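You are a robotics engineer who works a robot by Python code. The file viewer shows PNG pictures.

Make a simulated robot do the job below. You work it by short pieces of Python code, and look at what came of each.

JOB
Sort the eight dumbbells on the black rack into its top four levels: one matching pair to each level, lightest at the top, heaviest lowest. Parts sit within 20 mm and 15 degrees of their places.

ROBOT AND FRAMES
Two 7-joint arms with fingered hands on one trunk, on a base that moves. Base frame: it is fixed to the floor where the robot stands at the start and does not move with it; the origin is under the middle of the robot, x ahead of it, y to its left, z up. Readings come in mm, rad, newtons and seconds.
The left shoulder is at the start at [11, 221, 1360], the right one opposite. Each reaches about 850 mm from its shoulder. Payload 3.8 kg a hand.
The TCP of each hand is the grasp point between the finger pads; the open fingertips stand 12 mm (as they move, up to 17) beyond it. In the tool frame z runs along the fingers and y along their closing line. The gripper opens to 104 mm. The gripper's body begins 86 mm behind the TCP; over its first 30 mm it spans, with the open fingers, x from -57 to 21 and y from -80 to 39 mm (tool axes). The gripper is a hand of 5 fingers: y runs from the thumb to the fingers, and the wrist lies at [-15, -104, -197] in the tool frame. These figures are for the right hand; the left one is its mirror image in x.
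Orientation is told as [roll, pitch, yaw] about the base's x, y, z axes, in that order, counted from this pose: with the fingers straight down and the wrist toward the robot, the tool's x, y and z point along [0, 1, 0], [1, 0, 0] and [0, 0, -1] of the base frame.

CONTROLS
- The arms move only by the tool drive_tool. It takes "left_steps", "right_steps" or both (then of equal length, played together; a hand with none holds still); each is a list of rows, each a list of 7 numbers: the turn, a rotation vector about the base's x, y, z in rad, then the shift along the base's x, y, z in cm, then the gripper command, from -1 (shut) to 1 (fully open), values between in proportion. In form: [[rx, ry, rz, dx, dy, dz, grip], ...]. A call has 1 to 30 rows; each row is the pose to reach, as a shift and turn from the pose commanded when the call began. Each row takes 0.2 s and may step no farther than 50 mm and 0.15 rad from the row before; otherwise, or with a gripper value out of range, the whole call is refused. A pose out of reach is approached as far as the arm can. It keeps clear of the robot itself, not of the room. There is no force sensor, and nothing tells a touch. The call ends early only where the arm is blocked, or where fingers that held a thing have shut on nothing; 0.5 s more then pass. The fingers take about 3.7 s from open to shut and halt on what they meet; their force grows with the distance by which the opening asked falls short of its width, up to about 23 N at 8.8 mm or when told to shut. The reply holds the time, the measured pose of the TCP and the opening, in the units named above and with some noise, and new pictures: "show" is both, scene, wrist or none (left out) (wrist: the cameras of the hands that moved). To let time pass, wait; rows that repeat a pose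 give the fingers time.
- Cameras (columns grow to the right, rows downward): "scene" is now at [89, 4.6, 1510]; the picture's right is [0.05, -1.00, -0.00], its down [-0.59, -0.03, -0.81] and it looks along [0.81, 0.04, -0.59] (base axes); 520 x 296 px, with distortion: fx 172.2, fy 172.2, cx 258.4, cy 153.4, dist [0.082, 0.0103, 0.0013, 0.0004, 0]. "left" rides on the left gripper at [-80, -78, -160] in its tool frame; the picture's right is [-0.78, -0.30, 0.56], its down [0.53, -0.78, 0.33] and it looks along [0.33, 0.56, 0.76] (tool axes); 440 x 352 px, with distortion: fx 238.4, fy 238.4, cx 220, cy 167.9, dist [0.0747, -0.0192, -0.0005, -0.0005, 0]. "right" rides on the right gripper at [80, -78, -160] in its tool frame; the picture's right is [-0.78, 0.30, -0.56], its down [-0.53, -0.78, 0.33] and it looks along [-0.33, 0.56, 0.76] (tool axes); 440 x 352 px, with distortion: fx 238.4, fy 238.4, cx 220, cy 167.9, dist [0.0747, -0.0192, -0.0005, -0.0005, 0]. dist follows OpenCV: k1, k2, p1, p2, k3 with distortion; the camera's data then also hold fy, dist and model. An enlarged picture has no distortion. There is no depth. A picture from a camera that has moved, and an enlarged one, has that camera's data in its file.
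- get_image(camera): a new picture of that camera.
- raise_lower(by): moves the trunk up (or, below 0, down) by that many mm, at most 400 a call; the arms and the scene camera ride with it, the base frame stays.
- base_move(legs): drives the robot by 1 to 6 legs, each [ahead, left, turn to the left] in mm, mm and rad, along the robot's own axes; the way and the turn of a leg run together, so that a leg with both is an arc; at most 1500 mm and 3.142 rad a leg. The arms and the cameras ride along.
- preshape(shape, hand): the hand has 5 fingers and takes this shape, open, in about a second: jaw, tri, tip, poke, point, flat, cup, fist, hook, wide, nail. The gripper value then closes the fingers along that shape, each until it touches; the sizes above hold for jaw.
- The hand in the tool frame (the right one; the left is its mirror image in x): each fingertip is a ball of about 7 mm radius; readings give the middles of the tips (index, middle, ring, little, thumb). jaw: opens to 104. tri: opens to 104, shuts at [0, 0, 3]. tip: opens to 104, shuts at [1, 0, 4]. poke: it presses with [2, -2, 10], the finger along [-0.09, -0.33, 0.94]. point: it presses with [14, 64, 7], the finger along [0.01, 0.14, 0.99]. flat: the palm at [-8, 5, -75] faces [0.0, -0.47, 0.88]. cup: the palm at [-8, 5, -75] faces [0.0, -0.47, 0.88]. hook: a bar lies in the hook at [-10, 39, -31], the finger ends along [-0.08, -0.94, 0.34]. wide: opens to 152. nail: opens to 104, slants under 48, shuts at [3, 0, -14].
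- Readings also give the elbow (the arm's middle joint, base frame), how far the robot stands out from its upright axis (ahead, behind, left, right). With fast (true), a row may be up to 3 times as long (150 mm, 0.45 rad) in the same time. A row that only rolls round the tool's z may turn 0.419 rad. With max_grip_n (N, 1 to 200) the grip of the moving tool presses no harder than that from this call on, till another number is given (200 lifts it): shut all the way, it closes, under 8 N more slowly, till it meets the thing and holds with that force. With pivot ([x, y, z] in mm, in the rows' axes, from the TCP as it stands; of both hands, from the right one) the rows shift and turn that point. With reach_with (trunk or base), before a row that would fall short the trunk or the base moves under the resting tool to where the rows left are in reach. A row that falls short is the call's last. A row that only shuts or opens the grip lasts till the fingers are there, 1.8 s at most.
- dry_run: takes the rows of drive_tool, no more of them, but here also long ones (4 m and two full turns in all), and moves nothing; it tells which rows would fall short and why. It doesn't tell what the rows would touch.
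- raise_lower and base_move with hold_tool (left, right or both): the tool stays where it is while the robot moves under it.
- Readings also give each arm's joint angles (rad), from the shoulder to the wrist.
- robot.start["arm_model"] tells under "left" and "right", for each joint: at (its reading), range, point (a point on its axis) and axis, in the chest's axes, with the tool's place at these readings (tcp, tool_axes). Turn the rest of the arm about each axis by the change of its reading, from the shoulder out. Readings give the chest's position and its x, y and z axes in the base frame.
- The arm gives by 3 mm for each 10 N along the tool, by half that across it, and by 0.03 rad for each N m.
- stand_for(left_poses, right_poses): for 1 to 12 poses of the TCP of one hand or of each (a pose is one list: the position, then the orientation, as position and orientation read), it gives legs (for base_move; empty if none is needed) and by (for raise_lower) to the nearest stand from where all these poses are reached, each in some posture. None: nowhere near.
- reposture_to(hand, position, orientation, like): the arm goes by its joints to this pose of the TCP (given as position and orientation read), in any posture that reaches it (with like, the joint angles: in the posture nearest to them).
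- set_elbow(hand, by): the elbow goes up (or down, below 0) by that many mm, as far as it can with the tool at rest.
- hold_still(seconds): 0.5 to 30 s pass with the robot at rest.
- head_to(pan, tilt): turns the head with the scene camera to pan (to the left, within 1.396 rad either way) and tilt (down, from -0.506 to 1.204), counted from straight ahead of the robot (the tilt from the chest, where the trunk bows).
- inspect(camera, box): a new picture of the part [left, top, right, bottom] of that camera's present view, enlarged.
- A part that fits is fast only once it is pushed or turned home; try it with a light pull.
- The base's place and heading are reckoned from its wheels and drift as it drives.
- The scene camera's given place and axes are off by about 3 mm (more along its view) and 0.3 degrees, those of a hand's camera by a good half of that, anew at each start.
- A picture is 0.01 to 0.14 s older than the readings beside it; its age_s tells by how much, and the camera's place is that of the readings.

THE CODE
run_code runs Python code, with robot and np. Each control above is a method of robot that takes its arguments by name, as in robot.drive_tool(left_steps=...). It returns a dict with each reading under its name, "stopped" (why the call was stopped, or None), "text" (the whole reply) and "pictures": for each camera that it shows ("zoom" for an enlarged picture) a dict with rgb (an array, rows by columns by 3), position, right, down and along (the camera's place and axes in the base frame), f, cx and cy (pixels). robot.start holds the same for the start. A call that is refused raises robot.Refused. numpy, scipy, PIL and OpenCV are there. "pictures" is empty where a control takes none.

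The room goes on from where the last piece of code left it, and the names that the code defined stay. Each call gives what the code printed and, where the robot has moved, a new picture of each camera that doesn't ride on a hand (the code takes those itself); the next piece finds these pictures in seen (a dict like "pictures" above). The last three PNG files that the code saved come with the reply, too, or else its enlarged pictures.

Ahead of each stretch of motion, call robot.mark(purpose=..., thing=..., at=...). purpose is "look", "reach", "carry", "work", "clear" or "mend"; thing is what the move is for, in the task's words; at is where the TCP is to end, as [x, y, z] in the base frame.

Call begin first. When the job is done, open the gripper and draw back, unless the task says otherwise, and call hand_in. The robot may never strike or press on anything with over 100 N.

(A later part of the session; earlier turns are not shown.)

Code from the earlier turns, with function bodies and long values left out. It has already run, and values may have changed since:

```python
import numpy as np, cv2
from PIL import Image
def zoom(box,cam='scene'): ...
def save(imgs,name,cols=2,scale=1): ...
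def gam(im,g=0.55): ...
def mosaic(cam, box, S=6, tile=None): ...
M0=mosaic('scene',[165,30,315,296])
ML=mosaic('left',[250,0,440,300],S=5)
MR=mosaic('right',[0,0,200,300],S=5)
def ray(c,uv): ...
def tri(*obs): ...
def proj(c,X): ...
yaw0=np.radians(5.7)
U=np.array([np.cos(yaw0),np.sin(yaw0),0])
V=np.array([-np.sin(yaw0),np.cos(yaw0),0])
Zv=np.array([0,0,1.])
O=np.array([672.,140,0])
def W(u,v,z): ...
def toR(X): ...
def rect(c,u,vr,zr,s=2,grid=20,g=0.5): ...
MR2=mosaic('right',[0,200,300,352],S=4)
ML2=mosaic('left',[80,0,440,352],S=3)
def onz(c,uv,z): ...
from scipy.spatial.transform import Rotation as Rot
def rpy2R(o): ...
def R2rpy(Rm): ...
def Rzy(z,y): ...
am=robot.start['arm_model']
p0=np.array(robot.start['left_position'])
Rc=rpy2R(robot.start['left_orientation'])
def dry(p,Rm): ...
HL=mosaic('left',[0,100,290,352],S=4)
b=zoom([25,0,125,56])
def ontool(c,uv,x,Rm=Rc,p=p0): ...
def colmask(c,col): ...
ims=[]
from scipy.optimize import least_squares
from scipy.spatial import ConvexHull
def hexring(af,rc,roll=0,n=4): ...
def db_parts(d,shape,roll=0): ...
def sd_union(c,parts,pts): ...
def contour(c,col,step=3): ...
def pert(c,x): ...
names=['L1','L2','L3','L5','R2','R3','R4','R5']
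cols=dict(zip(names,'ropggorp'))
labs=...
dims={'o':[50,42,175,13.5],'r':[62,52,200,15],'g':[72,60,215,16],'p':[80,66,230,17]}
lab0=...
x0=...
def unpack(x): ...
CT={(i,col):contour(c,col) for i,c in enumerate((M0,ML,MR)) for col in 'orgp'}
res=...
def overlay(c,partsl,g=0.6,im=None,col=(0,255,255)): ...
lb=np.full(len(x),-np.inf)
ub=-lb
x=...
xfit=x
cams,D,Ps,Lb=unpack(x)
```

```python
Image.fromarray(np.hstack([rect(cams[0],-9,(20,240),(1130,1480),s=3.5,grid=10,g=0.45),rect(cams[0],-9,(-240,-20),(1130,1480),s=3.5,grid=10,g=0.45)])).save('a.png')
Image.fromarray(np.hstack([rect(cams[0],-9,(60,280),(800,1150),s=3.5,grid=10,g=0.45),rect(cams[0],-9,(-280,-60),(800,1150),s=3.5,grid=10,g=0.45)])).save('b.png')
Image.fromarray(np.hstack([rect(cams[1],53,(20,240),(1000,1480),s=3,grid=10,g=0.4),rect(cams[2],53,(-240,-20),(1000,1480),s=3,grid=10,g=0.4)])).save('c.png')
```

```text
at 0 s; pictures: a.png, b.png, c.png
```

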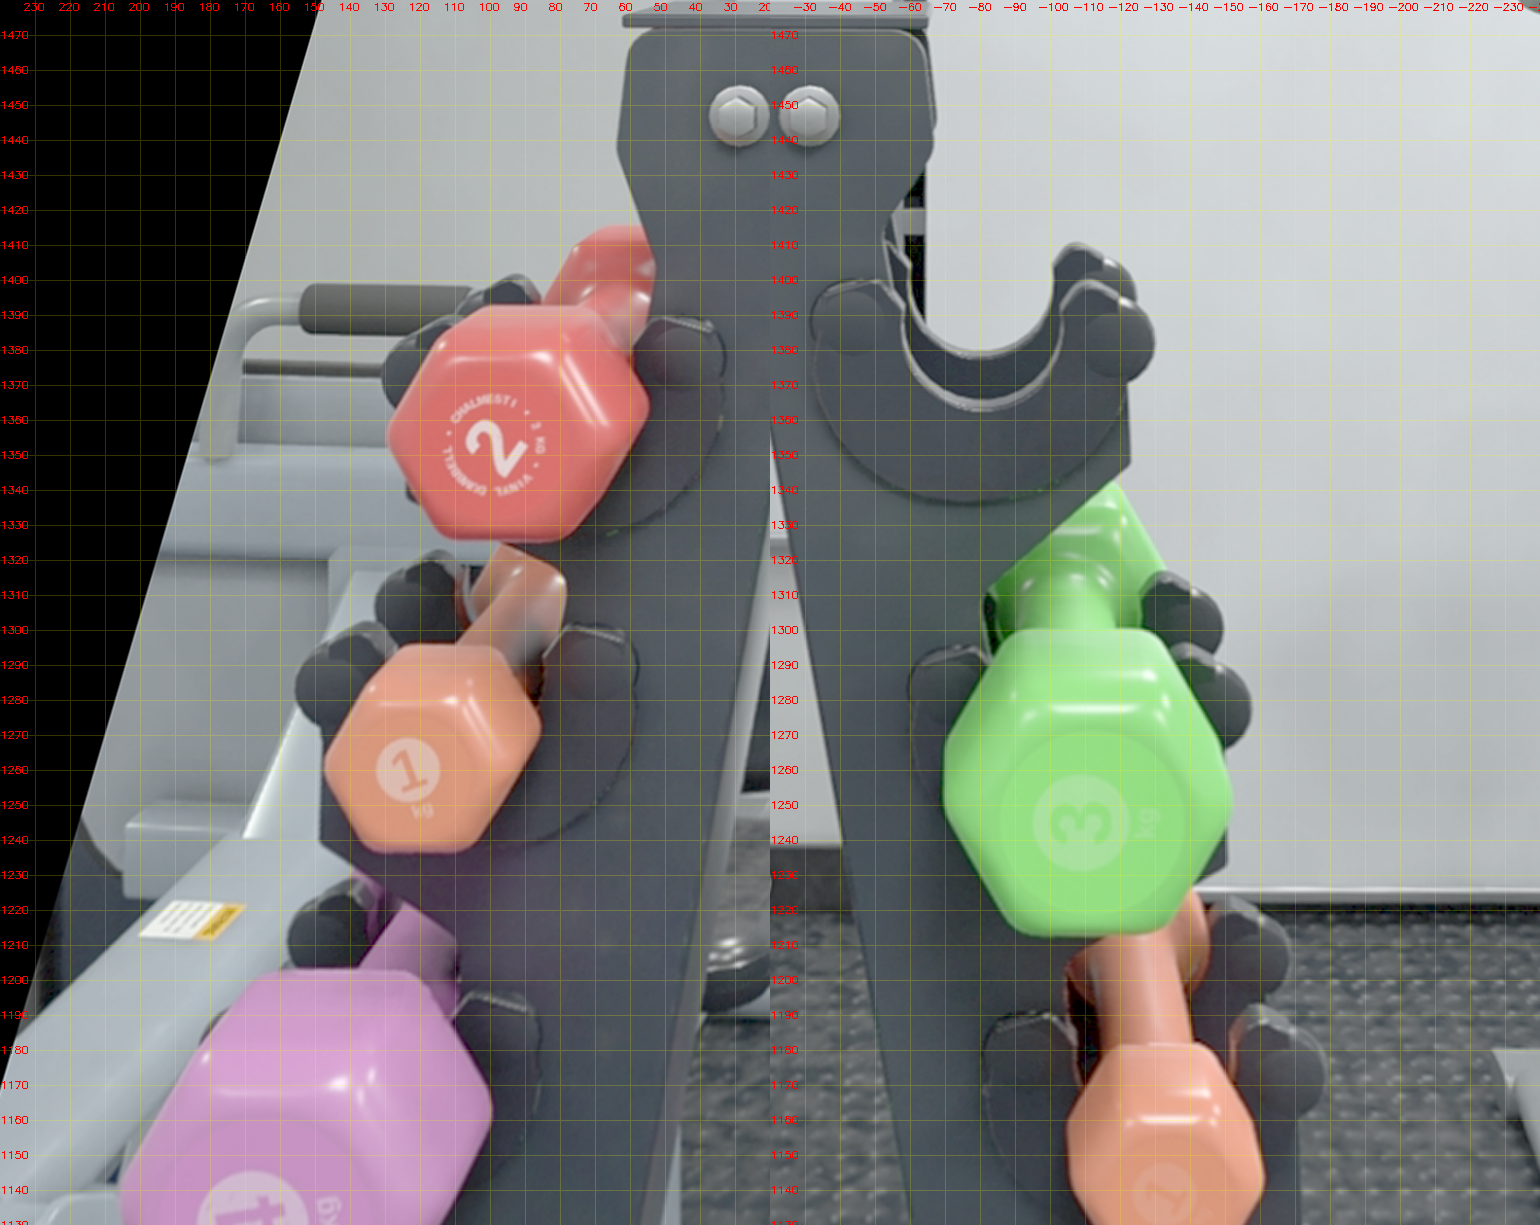

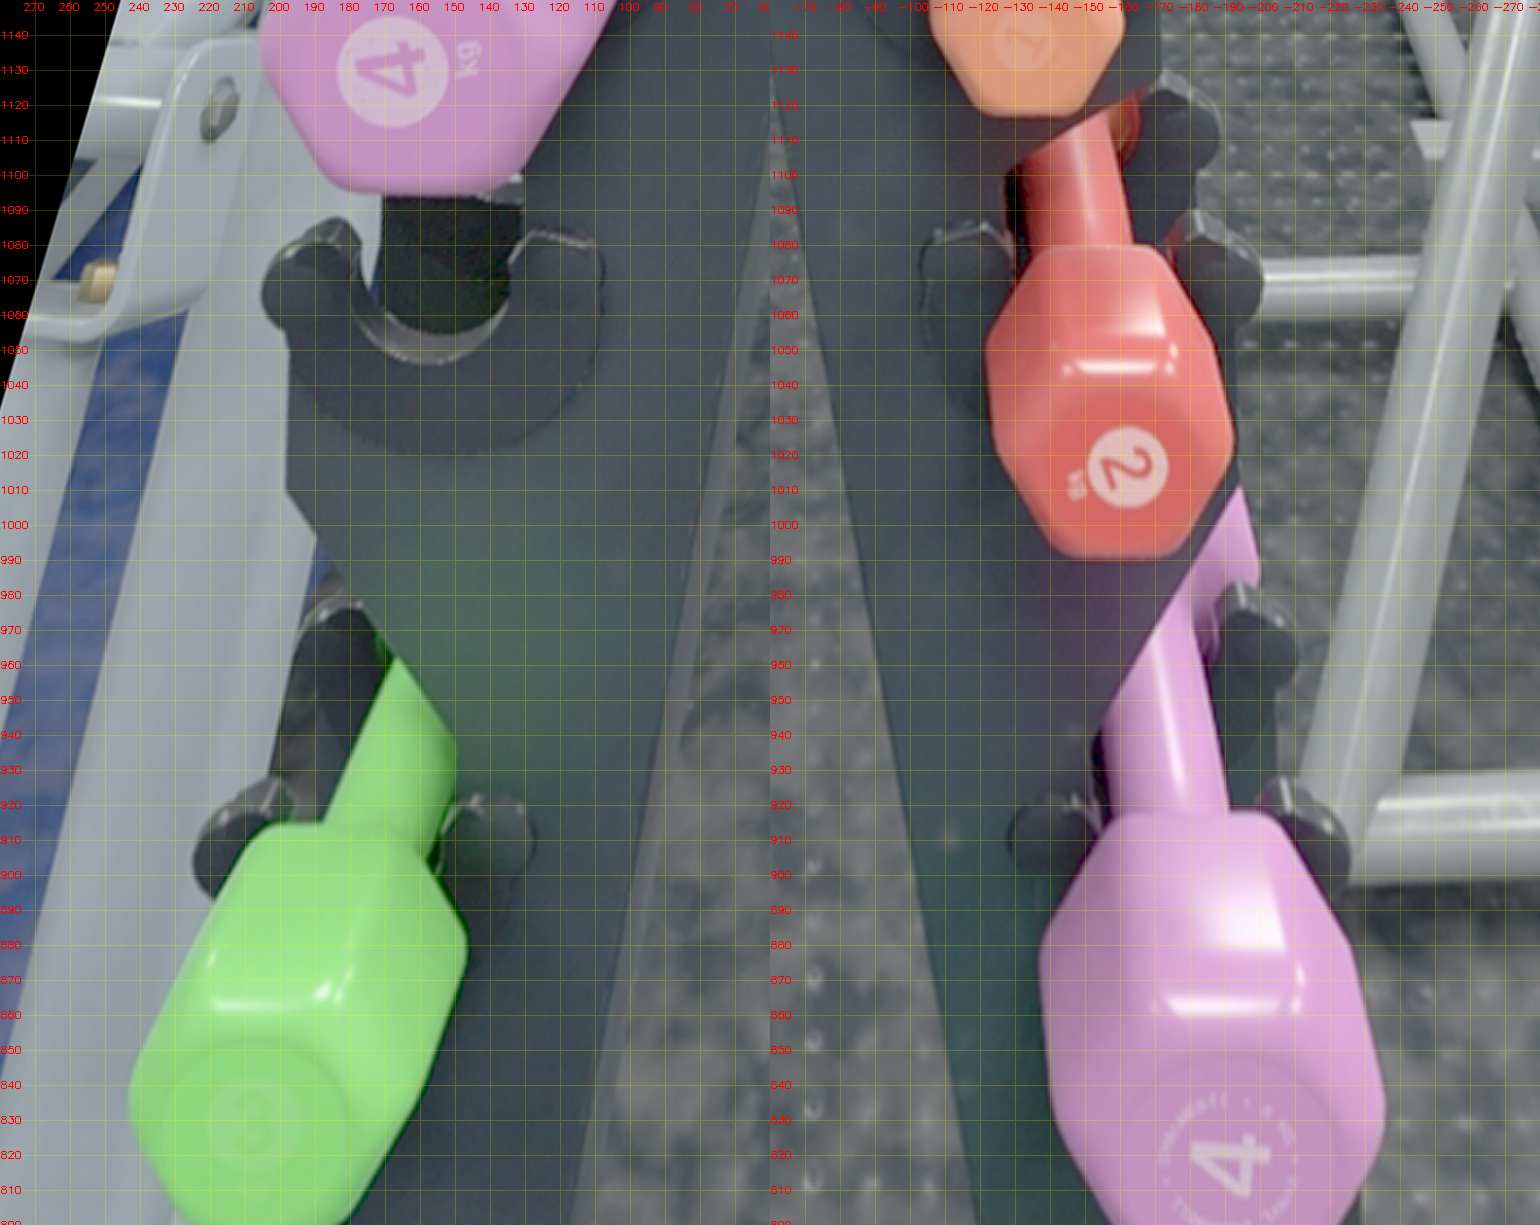

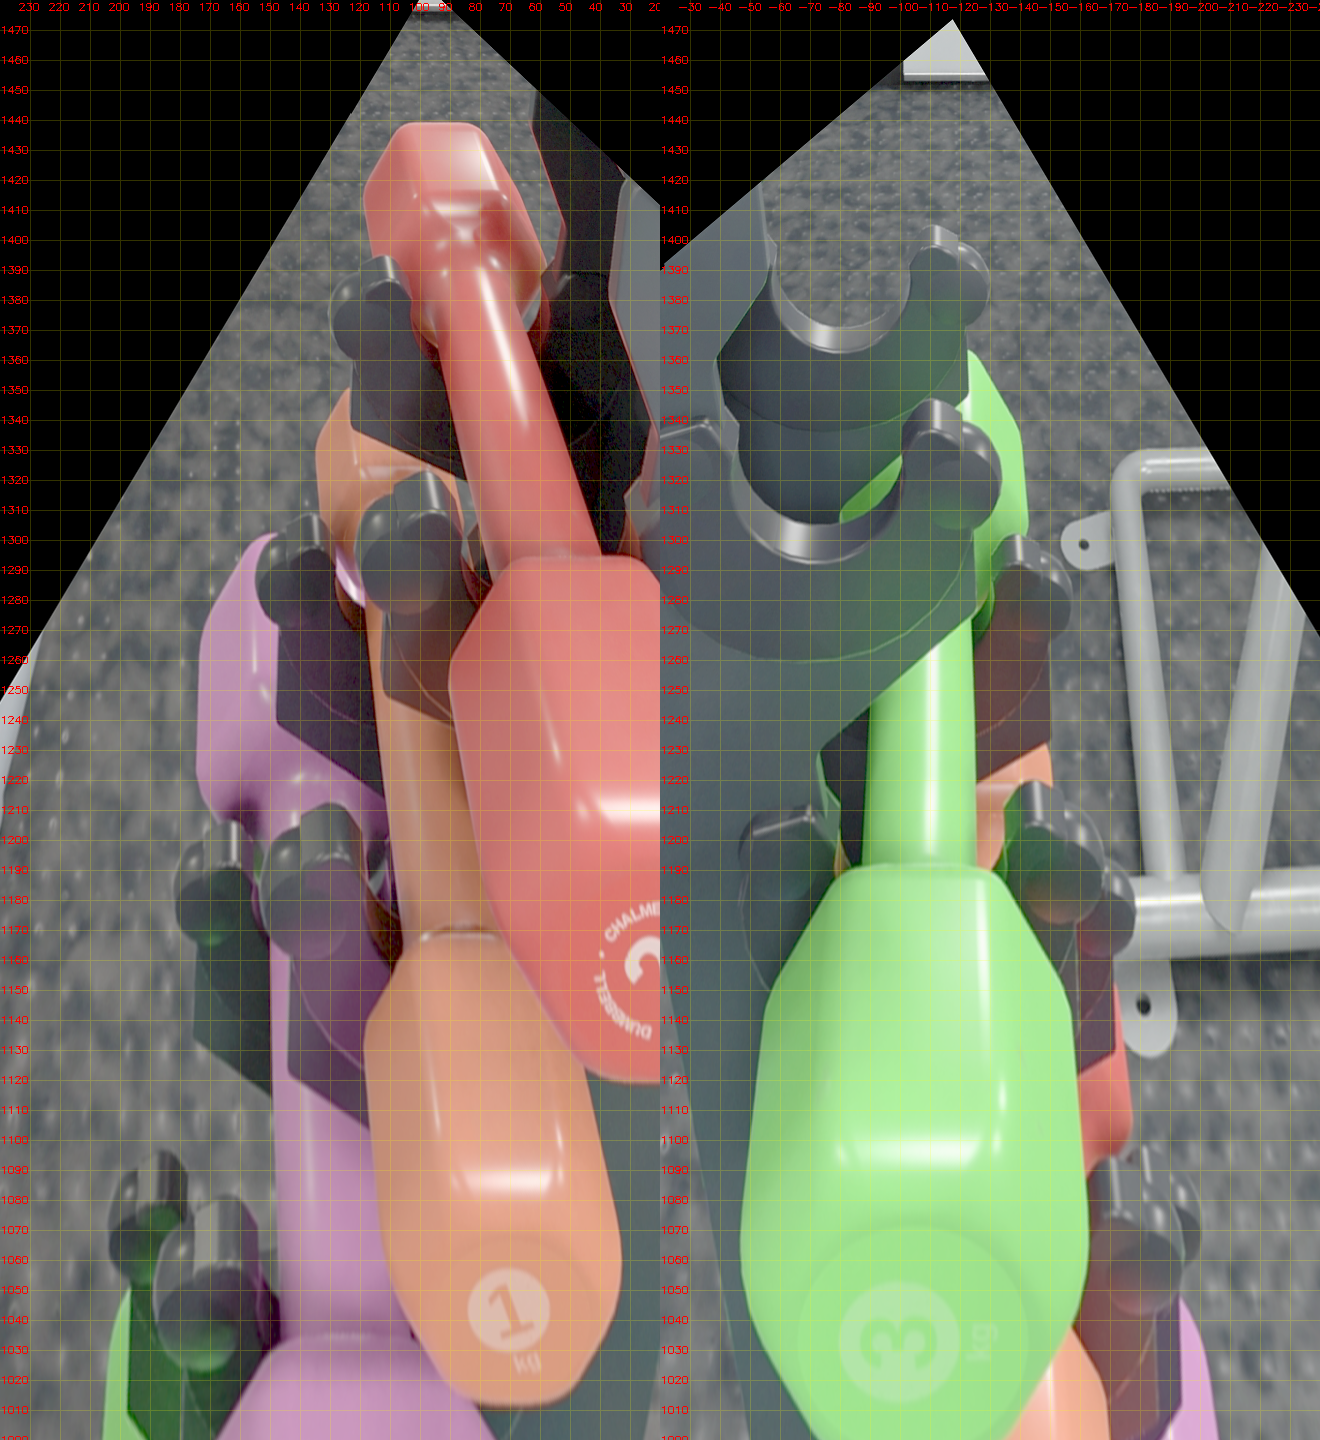

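```python
from scipy.ndimage import distance_transform_edt, map_coordinates
CR={'L1':(80.5,1377),'L2':(105.5,1289),'L3':(133.5,1184.3),'L4':(155.5,1071.5),'L5':(175.3,911.5),'R1':(80.5,1386),'R2':(107.8,1282.7),'R3':(129.5,1178),'R4':(151.8,1073.3),'R5':(177,910.7)}
CZ={'L1':1338,'L2':1240,'L3':1134,'L4':1010,'L5':848,'R1':1346,'R2':1233,'R3':1128,'R4':1010,'R5':848}
RC=22.;UF,UB=-7.5,55.;UM=23.7
def sidepoly(s):
    P=[(0,1476),(63,1476),(65,1437),(53,1408)]
    for i in range(1,6):
        v,z=CR[s+str(i)]
        P+=[(v-26,z+28),(v-24,z+8)]+[(v+RC*np.cos(t),z+RC*np.sin(t)) for t in np.linspace(np.pi,2*np.pi,15)]+[(v+23,z+5),(v+29,z+12),(v+32,z+12.5),(v+40,z+8.3)]+[(v+38+11.5*np.cos(t),z-3+11.5*np.sin(t)) for t in np.linspace(1.3,-1.2,8)]+[(v+42,CZ[s+str(i)])]
    P+=[(178,800),(250,780),(270,600),(0,600)]
    P=np.array(P,float)
    if s=='R':P[:,0]*=-1
    return P
def mk_sdf():
    global SDF
    m=np.zeros((2400,2400),np.uint8)
    for s in 'LR':
        P=sidepoly(s);cv2.fillPoly(m,[np.round(np.c_[(P[:,0]+600)*2,(P[:,1]-550)*2]).astype(np.int32)],1)
    SDF=(distance_transform_edt(1-m)-distance_transform_edt(m))/2
mk_sdf()
def sd2(v,z): return map_coordinates(SDF,[(z-550)*2,(v+600)*2],order=1,mode='nearest')
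def sd_rack(Q):
    d=sd2(Q[:,1],Q[:,2]); w=np.minimum(abs(Q[:,0]-UF),abs(Q[:,0]-UB))-4.5
    return np.minimum(np.maximum(d,w),0)+np.hypot(np.maximum(d,0),np.maximum(w,0))
def sd_db(Q,c,col):
    af,lh,L,rh=D[col];q=np.abs(Q-c)
    h=np.maximum(q[:,2],0.866*q[:,1]+0.5*q[:,2])-af/2+6;w=abs(q[:,0]-(L-lh)/2)-lh/2+6
    d=np.minimum(np.maximum(h,w),0)+np.hypot(np.maximum(h,0),np.maximum(w,0))-6
    return np.minimum(d,np.maximum(np.hypot(q[:,1],q[:,2])-rh,q[:,0]-L/2))
def seat(n,col):
    v,z=CR[n];return np.array([UM,v*(1 if n[0]=='L' else -1),z-RC+D[col][3]])
def hand_sph(op,hand):
    t=op/2+7;k=(59-t)/52;S=[];N=[]
    def chain(nm,P,Rr):
        for i in range(len(P)-1):
            for s in np.linspace(0,1,4,endpoint=False): S.append(np.r_[np.array(P[i])*(1-s)+np.array(P[i+1])*s,Rr[i]*(1-s)+Rr[i+1]*s]);N.append(nm+str(i))
        S.append(np.r_[P[-1],Rr[-1]]);N.append(nm+'tip')
    for nm,x0_,x1,dz in (('i',11,6,0),('m',-9,-11,1),('r',-28,-28,-3)):
        chain(nm,[(x0_,27,-74),((x0_+x1)/2,50-19*k+5*k*(1-k)*2,-35+6*k+dz),(x1,57.5-40*k+3*k*(1-k)*2,-11+4*k+dz),(x1,t,3+dz)],[11,9,8,7])
    chain('l',[(-47,22,-78),(-45,46-17*k,-48+5*k),(-44,55-37*k,-31+8*k),(-43,57-47*k,-19+7*k)],[10,8,7.5,6.5])
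    chain('t',[(4,-21,-88),(2,-43+13*k,-48+5*k),(1,-54+33*k,-21+5*k),(0,-t-0.7,2.5)],[17,12,10,7.7])
    for x_ in (6,-17,-40): chain('p',[(x_,18,-84),(x_,-22,-115)],[15,17])
    chain('w',[(-15,-45,-125),(-15,-104,-197)],[36,42])
    S.append(np.array([80,-78,-170,30.]));N.append('cam')
    S=np.array(S)
    if hand=='left':S[:,0]*=-1
    return S,N
def grasp_R(side,yaw,tilt,up,lean=0):
    # rack axes. yaw 0: from the outer side, 90: from the front; tilt>0: from above; up=+1 fingers on top
    sg=1 if side=='L' else -1
    a,t=np.radians(yaw),np.radians(tilt)
    z=np.array([np.sin(a)*np.cos(t),-sg*np.cos(a)*np.cos(t),-np.sin(t)])
    return Rzy(z,[0,0,up])@Rot.from_euler('z',np.radians(lean)*sg).as_matrix()
def slot_path(n,col,far=75):
    v,z=CR[n];sg=1 if n[0]=='L' else -1;rh=D[col][3]
    rel=[(0,-RC+rh),(1,2),(3,11),(8,20.5),(16,28),(27,34),(45,39),(far,42)]
    return np.array([[UM,sg*(v+a),z+b] for a,b in rel])
for n in CR:
    P=slot_path(n,'p');print(n,(sd2(P[:,1],P[:,2])))
state0={n:cols[n] for n in names}
MOVES=[('R3','R1'),('R2','R3'),('R4','R2'),('R5','R4'),('L3','L4'),('L2','L3'),('L1','L2'),('L3','L1'),('L5','L3')]
def states():
    st=dict(state0)
    for a_,b_ in MOVES:
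        col=st.pop(a_);yield a_,b_,col,dict(st);st[b_]=col
def clear(Rm,p,op,hand,st):
    S,N=hand_sph(op,hand);p=np.atleast_2d(p)
    Q=(S[:,:3]@Rm.T)[None]+p[:,None];Q=Q.reshape(-1,3)
    d=sd_rack(Q)
    for n,c in st.items(): d=np.minimum(d,sd_db(Q,seat(n,c),c))
    d=d.reshape(len(p),-1)-S[:,3];i=np.unravel_index(d.argmin(),d.shape)
    return d.min(),N[i[1]],i[0]
for a_,b_,col,st in states():
    side=a_[0];rear='left' if side=='L' else 'right';af,lh,L,rh=D[col];P=np.vstack([slot_path(a_,col),slot_path(b_,col)])
    print(a_,b_,col)
    for tilt in (-10,0,10):
        s=''
        for yaw in (0,10,20,30,40):
            Rm=grasp_R(side,yaw,tilt,1)
            d=clear(Rm,P+[(L-lh)/2-2,0,0]-Rm[:,2]*3,af,rear,st);s+=' %5.1f %-5s'%d[:2]
        print('  ',tilt,s)
```

```text
L1 [16.3 21.  20.9 21.3 20.6 21.9 29.3 46.5]
L2 [16.3 21.  20.9 21.3 18.3 18.  29.3 46.5]
L3 [16.1 20.9 20.8 21.2 20.5 21.7 29.3 46.7]
L4 [16.3 21.  20.9 21.3 20.6 21.9 29.3 46.5]
L5 [16.3 21.  21.1 21.5 20.7 21.9 29.2 46.7]
R1 [16.3 21.  20.9 21.3 20.6 21.8 29.5 46.5]
R2 [16.2 21.  21.1 21.6 20.9 22.  29.6 46.8]
R3 [16.3 21.  20.9 21.3 20.6 21.3 29.3 46.5]
R4 [16.1 21.  21.  21.4 20.6 21.3 29.3 46.8]
R5 [16.3 21.  20.9 21.4 20.8 22.  29.7 46.6]
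R3 R1 o
   -10   11.7 t1      3.6 t0     -4.8 t0    -11.0 t0    -24.1 cam  
   0    8.4 mtip    4.2 t1     -4.2 t1    -12.1 t1    -14.2 t1   
   10    5.7 m2      4.8 t1     -3.4 t1    -10.8 t1    -14.7 t1   
R2 R3 g
   -10   19.1 t1     15.8 t0      6.6 t0     -2.5 t0    -16.8 cam  
   0   17.7 itip   16.8 itip    7.6 t0     -2.4 t0    -11.4 t0   
   10   12.0 itip   11.2 itip    7.7 t0     -2.0 t0     -9.9 t1   
R4 R2 r
   -10   11.8 mtip    8.6 t0     -0.4 t0     -9.6 t0    -21.3 cam  
   0    6.4 mtip    6.4 itip    1.3 t1     -6.6 t1    -13.3 t1   
   10    2.7 m2      2.6 i2      1.7 t1     -7.4 t1    -14.3 t1   
R5 R4 p
   -10    8.4 mtip    8.3 itip    7.2 itip   -1.5 t0     -9.6 t0   
   0    1.4 mtip    1.4 itip    0.5 itip   -1.6 t0    -11.1 t0   
   10   -4.9 mtip   -4.9 itip   -5.5 itip   -5.8 itip   -9.2 t1   
L3 L4 p
   -10   23.8 itip   16.9 t0      7.6 t0     -1.5 t0     -9.4 t0   
   0   16.8 itip   15.9 itip    8.7 t0     -1.4 t0    -10.9 t0   
   10   10.4 itip    9.6 itip    8.9 t0     -0.9 t0     -9.2 t1   
L2 L3 o
   -10   11.7 t1      3.6 t0     -4.8 t0    -11.1 t0    -26.1 cam  
   0    8.2 mtip    4.2 t1     -4.2 t1    -12.1 t1    -14.2 t1   
   10    4.0 mtip    4.0 itip   -3.4 t1    -10.8 t1    -14.7 t1   
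L1 L2 r
   -10   17.5 t1      8.8 t0     -0.3 t0     -9.3 t0    -16.0 t0   
   0   16.9 i1      9.8 t1      1.3 t1     -6.6 t1    -13.3 t1   
   10   15.5 i1     10.5 t1      1.8 t1     -7.2 t1    -14.1 t1   
L3 L1 o
   -10    3.2 t1      3.2 t1     -4.8 t0    -11.1 t0    -26.1 cam  
   0   11.0 t1      4.2 t1     -4.2 t1    -12.1 t1    -14.2 t1   
   10   10.7 i1      4.8 t1     -3.4 t1    -10.8 t1    -14.7 t1   
L5 L3 g
   -10   15.3 t1     15.3 t1      6.6 t0     -2.5 t0    -25.1 cam  
   0   13.8 mtip   13.8 itip    7.6 t0     -2.4 t0    -11.4 t0   
   10    8.2 mtip    8.1 itip    7.5 itip   -2.1 t0     -9.9 t1
at 0 s; pictures: none, as the robot has not moved
```

```python
robot.mark(purpose='look',thing='the floor in front of the black rack',at=list(robot.start['right_position']))
last=robot.head_to(pan=0.05,tilt=1.15)
print(last['text'])
MF=mosaic('scene',[60,60,460,296],S=3)
Image.fromarray(gam(MF['rgb'],0.6)).save('a.png');print({k:v for k,v in MF.items() if k!='rgb'})
```

```text
time: 1.4
left_position: [502.4, 358.8, 1491.0]
left_orientation: [-0.003, 0.001, 0.001]
left_opening: 103.6
left_shape: jaw
left_fingertips: [[-6.7, 57.8, 3.2], [10.3, 59.0, 3.6], [27.8, 60.0, -1.0], [43.3, 56.6, -19.0], [0.2, -59.3, 2.1]]
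left_joint angles: [1.836, 0.88, -0.866, 1.293, 1.215, -1.878, 0.272]
left_elbow: [202.4, 431.3, 1432.8]
right_position: [485.3, -83.2, 1493.4]
right_orientation: [0.0, -0.001, 0.0]
right_opening: 103.6
right_shape: jaw
right_fingertips: [[6.4, 57.8, 2.7], [-10.6, 58.8, 4.0], [-27.6, 59.0, -0.1], [-42.8, 58.0, -18.7], [0.5, -58.7, 3.3]]
right_joint angles: [1.957, 0.426, -1.066, 1.408, 1.255, -1.908, 0.867]
right_elbow: [264.8, -317.4, 1477.4]
trunk travel left (down, up): [-429.0, 27.0]
robot x, y, heading: [-1.7, -3.6, 0.0]
stands out: [578.0, 316.0, 504.0, 397.0]
chest position: [-28.7, -0.5, 1360.8]
chest axes: [[1.0, 0.0, -0.0027], [0.0, 1.0, -0.0001], [0.0027, 0.0001, 1.0]]
head pan, tilt: [0.051, 1.15]
{'position': array([  60.7,    3.2, 1470.5]), 'right': array([ 0.1, -1. , -0. ]), 'down': array([-0.9, -0. , -0.4]), 'along': array([ 0.4,  0. , -0.9]), 'f': 516.5999999999999, 'cx': np.float64(531.0790234760854), 'cy': np.float64(250.6766681630198)}
at 1 s; pictures: scene, a.png
```

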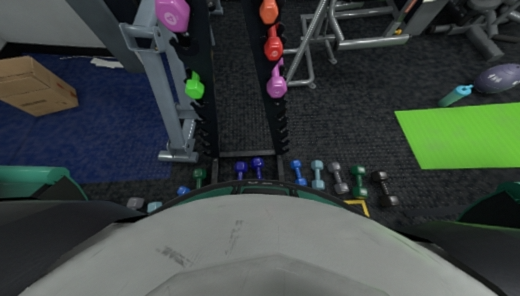

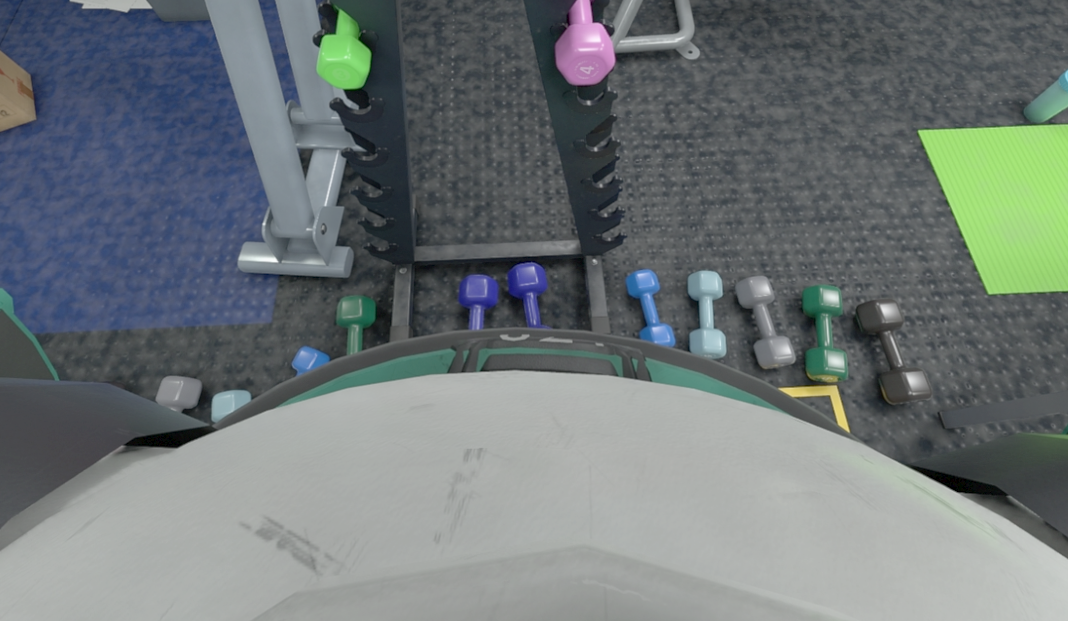

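```python
def floor_map(c,z,ur=(-950,-50),vr=(-900,900),s=0.8):
    us=np.arange(ur[1],ur[0],-1/s);vs=np.arange(vr[1],vr[0],-1/s)
    P=O+us[:,None,None]*U+vs[None,:,None]*V+z*Zv
    uv=proj(c,P).astype(np.float32)
    im=cv2.remap(gam(c['rgb'],0.6),uv[...,0],uv[...,1],cv2.INTER_LINEAR)
    for v in range(vr[0],vr[1],100):
        x_=int((vr[1]-v)*s);cv2.line(im,(x_,0),(x_,im.shape[0]),(255,255,0),1);cv2.putText(im,str(v),(x_,12),0,0.4,(255,0,0),1)
    for u in range(-900,ur[1],100):
        y_=int((ur[1]-u)*s);cv2.line(im,(0,y_),(im.shape[1],y_),(255,255,0),1);cv2.putText(im,str(u),(0,y_),0,0.4,(255,0,0),1)
    return im
Image.fromarray(np.vstack([floor_map(pert(MR2,xfit[12:18]),40,(-650,-50)),floor_map(pert(ML2,xfit[6:12]),40,(-650,-50)),floor_map(pert(MF,xfit[:6]),40,(-650,-50))])).save('a.png')
zz=zoom([0,292,75,352],'right');save([gam(zz['rgb'],0.7)],'b.png',cols=1,scale=2)
```

```text
at 1 s; pictures: a.png, b.png
```

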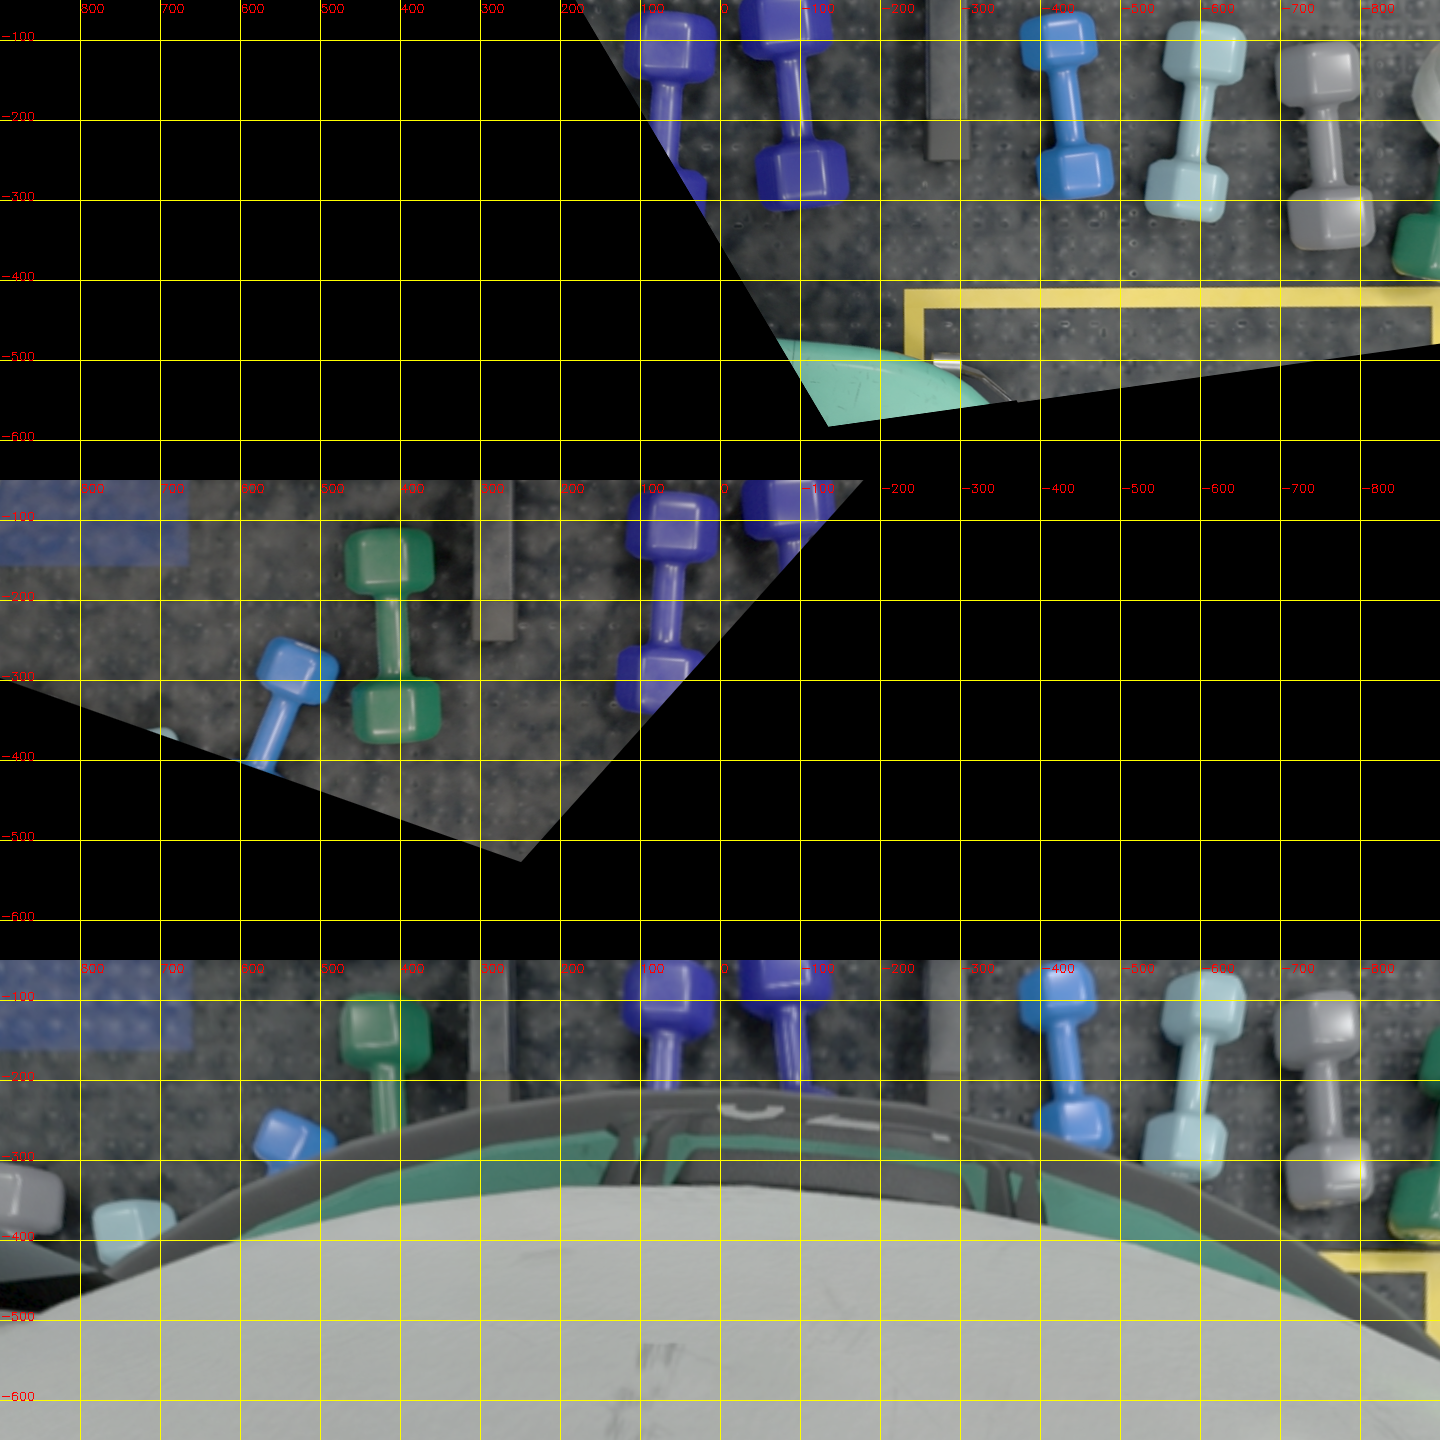

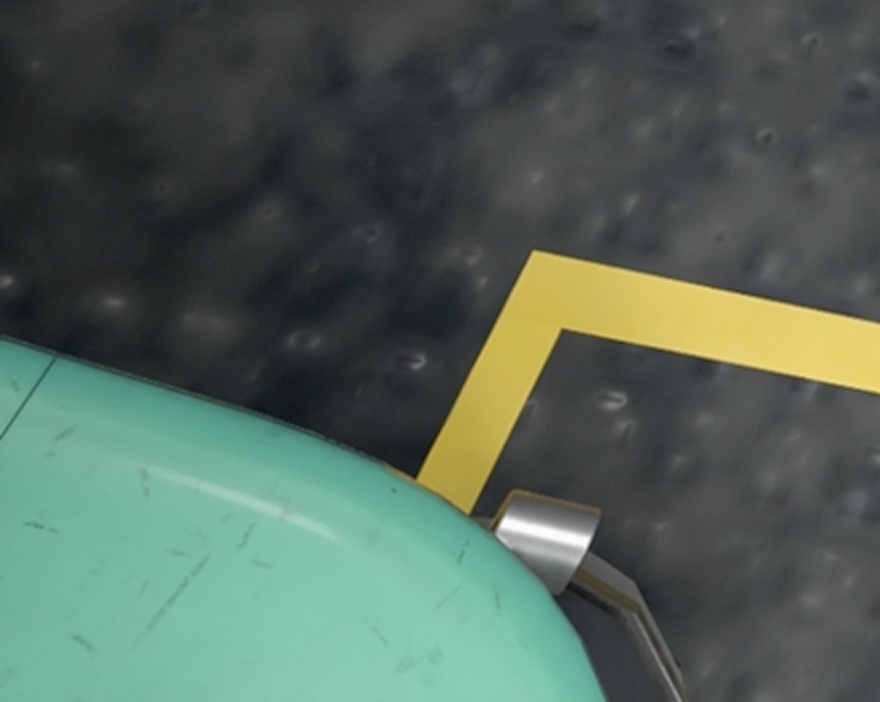

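```python
def rotm(ax,a):
    x,y,z=ax;K=np.array([[0,-z,y],[z,0,-x],[-y,x,0]]);return np.eye(3)+np.sin(a)*K+(1-np.cos(a))*K@K
AM={h:{k:np.array(v,float) for k,v in am[h].items()} for h in am}
for h in AM: AM[h]['axis']/=np.linalg.norm(AM[h]['axis'],axis=1)[:,None]
def fk(h,q):
    m=AM[h];Rm=np.eye(3);t=np.zeros(3);Pj=[];Aj=[]
    for i in range(7):
        Pj.append(Rm@m['point'][i]+t);Aj.append(Rm@m['axis'][i])
        Ri=rotm(m['axis'][i],q[i]-m['at'][i]);t=t+Rm@(m['point'][i]-Ri@m['point'][i]);Rm=Rm@Ri
    return Rm@m['tcp']+t,Rm@m['tool_axes'].T,np.array(Pj),np.array(Aj)
def ik(h,p,Rm,q0,chest,it=80,pull=0.1):
    cp,cR=chest;p=cR.T@(p-cp);Rm=cR.T@Rm;q=np.array(q0,float);rg=AM[h]['range'];mid=rg.mean(1);hw=(rg[:,1]-rg[:,0])/2
    for k in range(it):
        pp,RR,Pj,Aj=fk(h,q)
        e=np.r_[(p-pp)/300,Rot.from_matrix(Rm@RR.T).as_rotvec()]
        J=np.vstack([np.cross(Aj,pp-Pj).T/300,Aj.T])
        Ji=J.T@np.linalg.inv(J@J.T+2e-3*np.eye(6))
        g=-((q-mid)/hw)**5*pull*(k<it-15)*3
        dq=Ji@e+(np.eye(7)-Ji@J)@g;dq*=min(1,0.3/max(1e-9,np.abs(dq).max()))
        q=np.clip(q+dq,rg[:,0],rg[:,1])
    return q,np.linalg.norm(e)*300,np.minimum(q-rg[:,0],rg[:,1]-q).min(),cR@Pj[3]+cp
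RR_=np.stack([U,V,Zv],1)
def chest_model(u,v,yaw,by):
    Rz=Rot.from_euler('z',yaw0+np.radians(yaw)).as_matrix()
    return W(u,v,0)+Rz@np.array([-27-0.27*by,0,1360+by]),Rz@Rot.from_euler('y',-by*0.0006).as_matrix()
rng=np.random.default_rng(0)
def allik(h,p,Rm,ch,n=10):
    out=[]
    for i in range(n):
        q0=np.r_[0.9,0.3,rng.uniform(-1,1),1.0,rng.uniform(-2.5,2.5),rng.uniform(-1.5,1.5),rng.uniform(-2.5,2.5)]
        q,e,m,el=ik(h,p,Rm,q0,ch)
        if e<1 and not any(np.abs(q-o[0]).max()<0.7 for o in out): out.append((q,m,el))
    return out
ch=chest_model(-625,-200,25,-170)
for n in ('R3','R1'):
    c=seat(n,'o')
    for h,du,Rm in (('right',63,grasp_R('R',10,-3,1)),('left',-63,grasp_R('R',120,-3,-1))):
        for q,m,el in allik(h,W(*(c+[du,0,0])),RR_@Rm,ch): print(n,h,q.round(2).tolist(),round(m,2),toR(el))
```

```text
R3 right [1.45, 0.89, -1.62, 1.06, -2.2, -1.2, -2.32] 0.66 [-207.8 -479.  1139.4]
R3 right [0.92, 0.69, -0.55, 1.06, 0.06, 1.02, 1.19] 0.99 [-233.3 -452.6 1044.3]
R3 right [0.91, 0.07, 0.51, 1.06, 1.92, -1.33, -1.46] 0.47 [-257.1 -311.6 1004.5]
R3 left [2.63, -0.01, -2.39, 1.7, 0.18, 0.05, -0.68] 0.18 [-487.9   83.3 1412.6]
R3 left [0.88, -0.35, -0.47, 1.7, 0.38, -1.56, 3.0] 0.0 [-429.    12.2 1012.8]
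R3 left [1.93, 0.33, -1.63, 1.7, 1.29, -0.7, -2.49] 0.51 [-442.9  202.9 1256.8]
R3 left [1.72, 0.32, -1.41, 1.7, -1.97, 0.87, 0.56] 0.72 [-433.7  204.2 1204.8]
R1 right [1.34, 0.64, -0.62, 1.09, -0.11, 0.7, 1.5] 1.04 [-194.  -419.1 1128.8]
R1 right [1.64, 0.8, -1.26, 1.08, 0.62, 0.76, 1.13] 1.05 [-195.7 -454.1 1188.4]
R1 right [1.22, 0.32, -0.04, 1.09, -0.93, 0.85, 1.87] 0.72 [-202.4 -346.8 1090.9]
R1 left [2.08, 0.27, -1.26, 1.31, -1.47, 1.1, 0.22] 0.67 [-450.1  181.8 1309.5]
at 1 s; pictures: none, as the robot has not moved
```

```python
np.set_printoptions(precision=2,suppress=True,linewidth=170)
def brief(r,tips=True):
    print('t',r['time'],'stopped',r['stopped'])
    for h in ('left','right'):
        print(h,toR(r[h+'_position']),'op',r[h+'_opening'],'q',r[h+'_joint angles'])
        if tips: print('    ',r[h+'_fingertips'])
    print('chest',r['chest position'],r['chest axes'][0],'base',r['robot x, y, heading'],r['trunk travel left (down, up)'],r['stands out'])
    ex=[k for k in r if k not in robot.start]
    for k in ex: print(k,r[k])
robot.mark(purpose='reach',thing='the orange 1 kg dumbbell on the right',at=list(W(*(seat('R3','o')+[63,0,0]))))
last=robot.raise_lower(by=-220);brief(last)
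```

```text
t 4.6 stopped None
left [-149.11  234.87 1274.4 ] op 103.6 q [1.913, 0.92, -0.691, 1.445, 1.201, -2.011, 0.319]
     [[-6.7, 57.8, 3.2], [10.3, 59.0, 3.6], [27.8, 60.0, -1.0], [43.3, 56.6, -19.0], [0.2, -59.3, 2.1]]
right [-210.57 -202.69 1274.6 ] op 103.6 q [2.105, 0.454, -0.988, 1.55, 1.29, -2.012, 0.958]
     [[6.4, 57.8, 2.7], [-10.6, 58.8, 4.0], [-27.6, 59.0, -0.1], [-42.8, 58.0, -18.7], [0.5, -58.7, 3.3]]
chest [14.1, -0.4, 1138.2] [0.9877, 0.0, -0.1566] base [-1.8, -3.6, 0.0] [-209.0, 247.0] [577.0, 316.0, 516.0, 406.0]
at 5 s; pictures: scene
```

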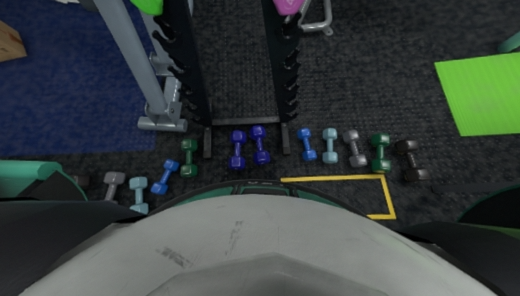

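```python
zz2=zoom([0,292,75,352],'right')
MF2=mosaic('scene',[60,100,460,230],S=3)
MRb=mosaic('right',[0,0,260,352],S=4);MLb=mosaic('left',[200,0,440,352],S=4)
Image.fromarray(floor_map(pert(MF2,xfit[:6]),40,(-650,-50))).save('a.png')
save([gam(MLb['rgb'],0.6),gam(MRb['rgb'],0.6)],'b.png')
```

```text
at 5 s; pictures: a.png, b.png
```

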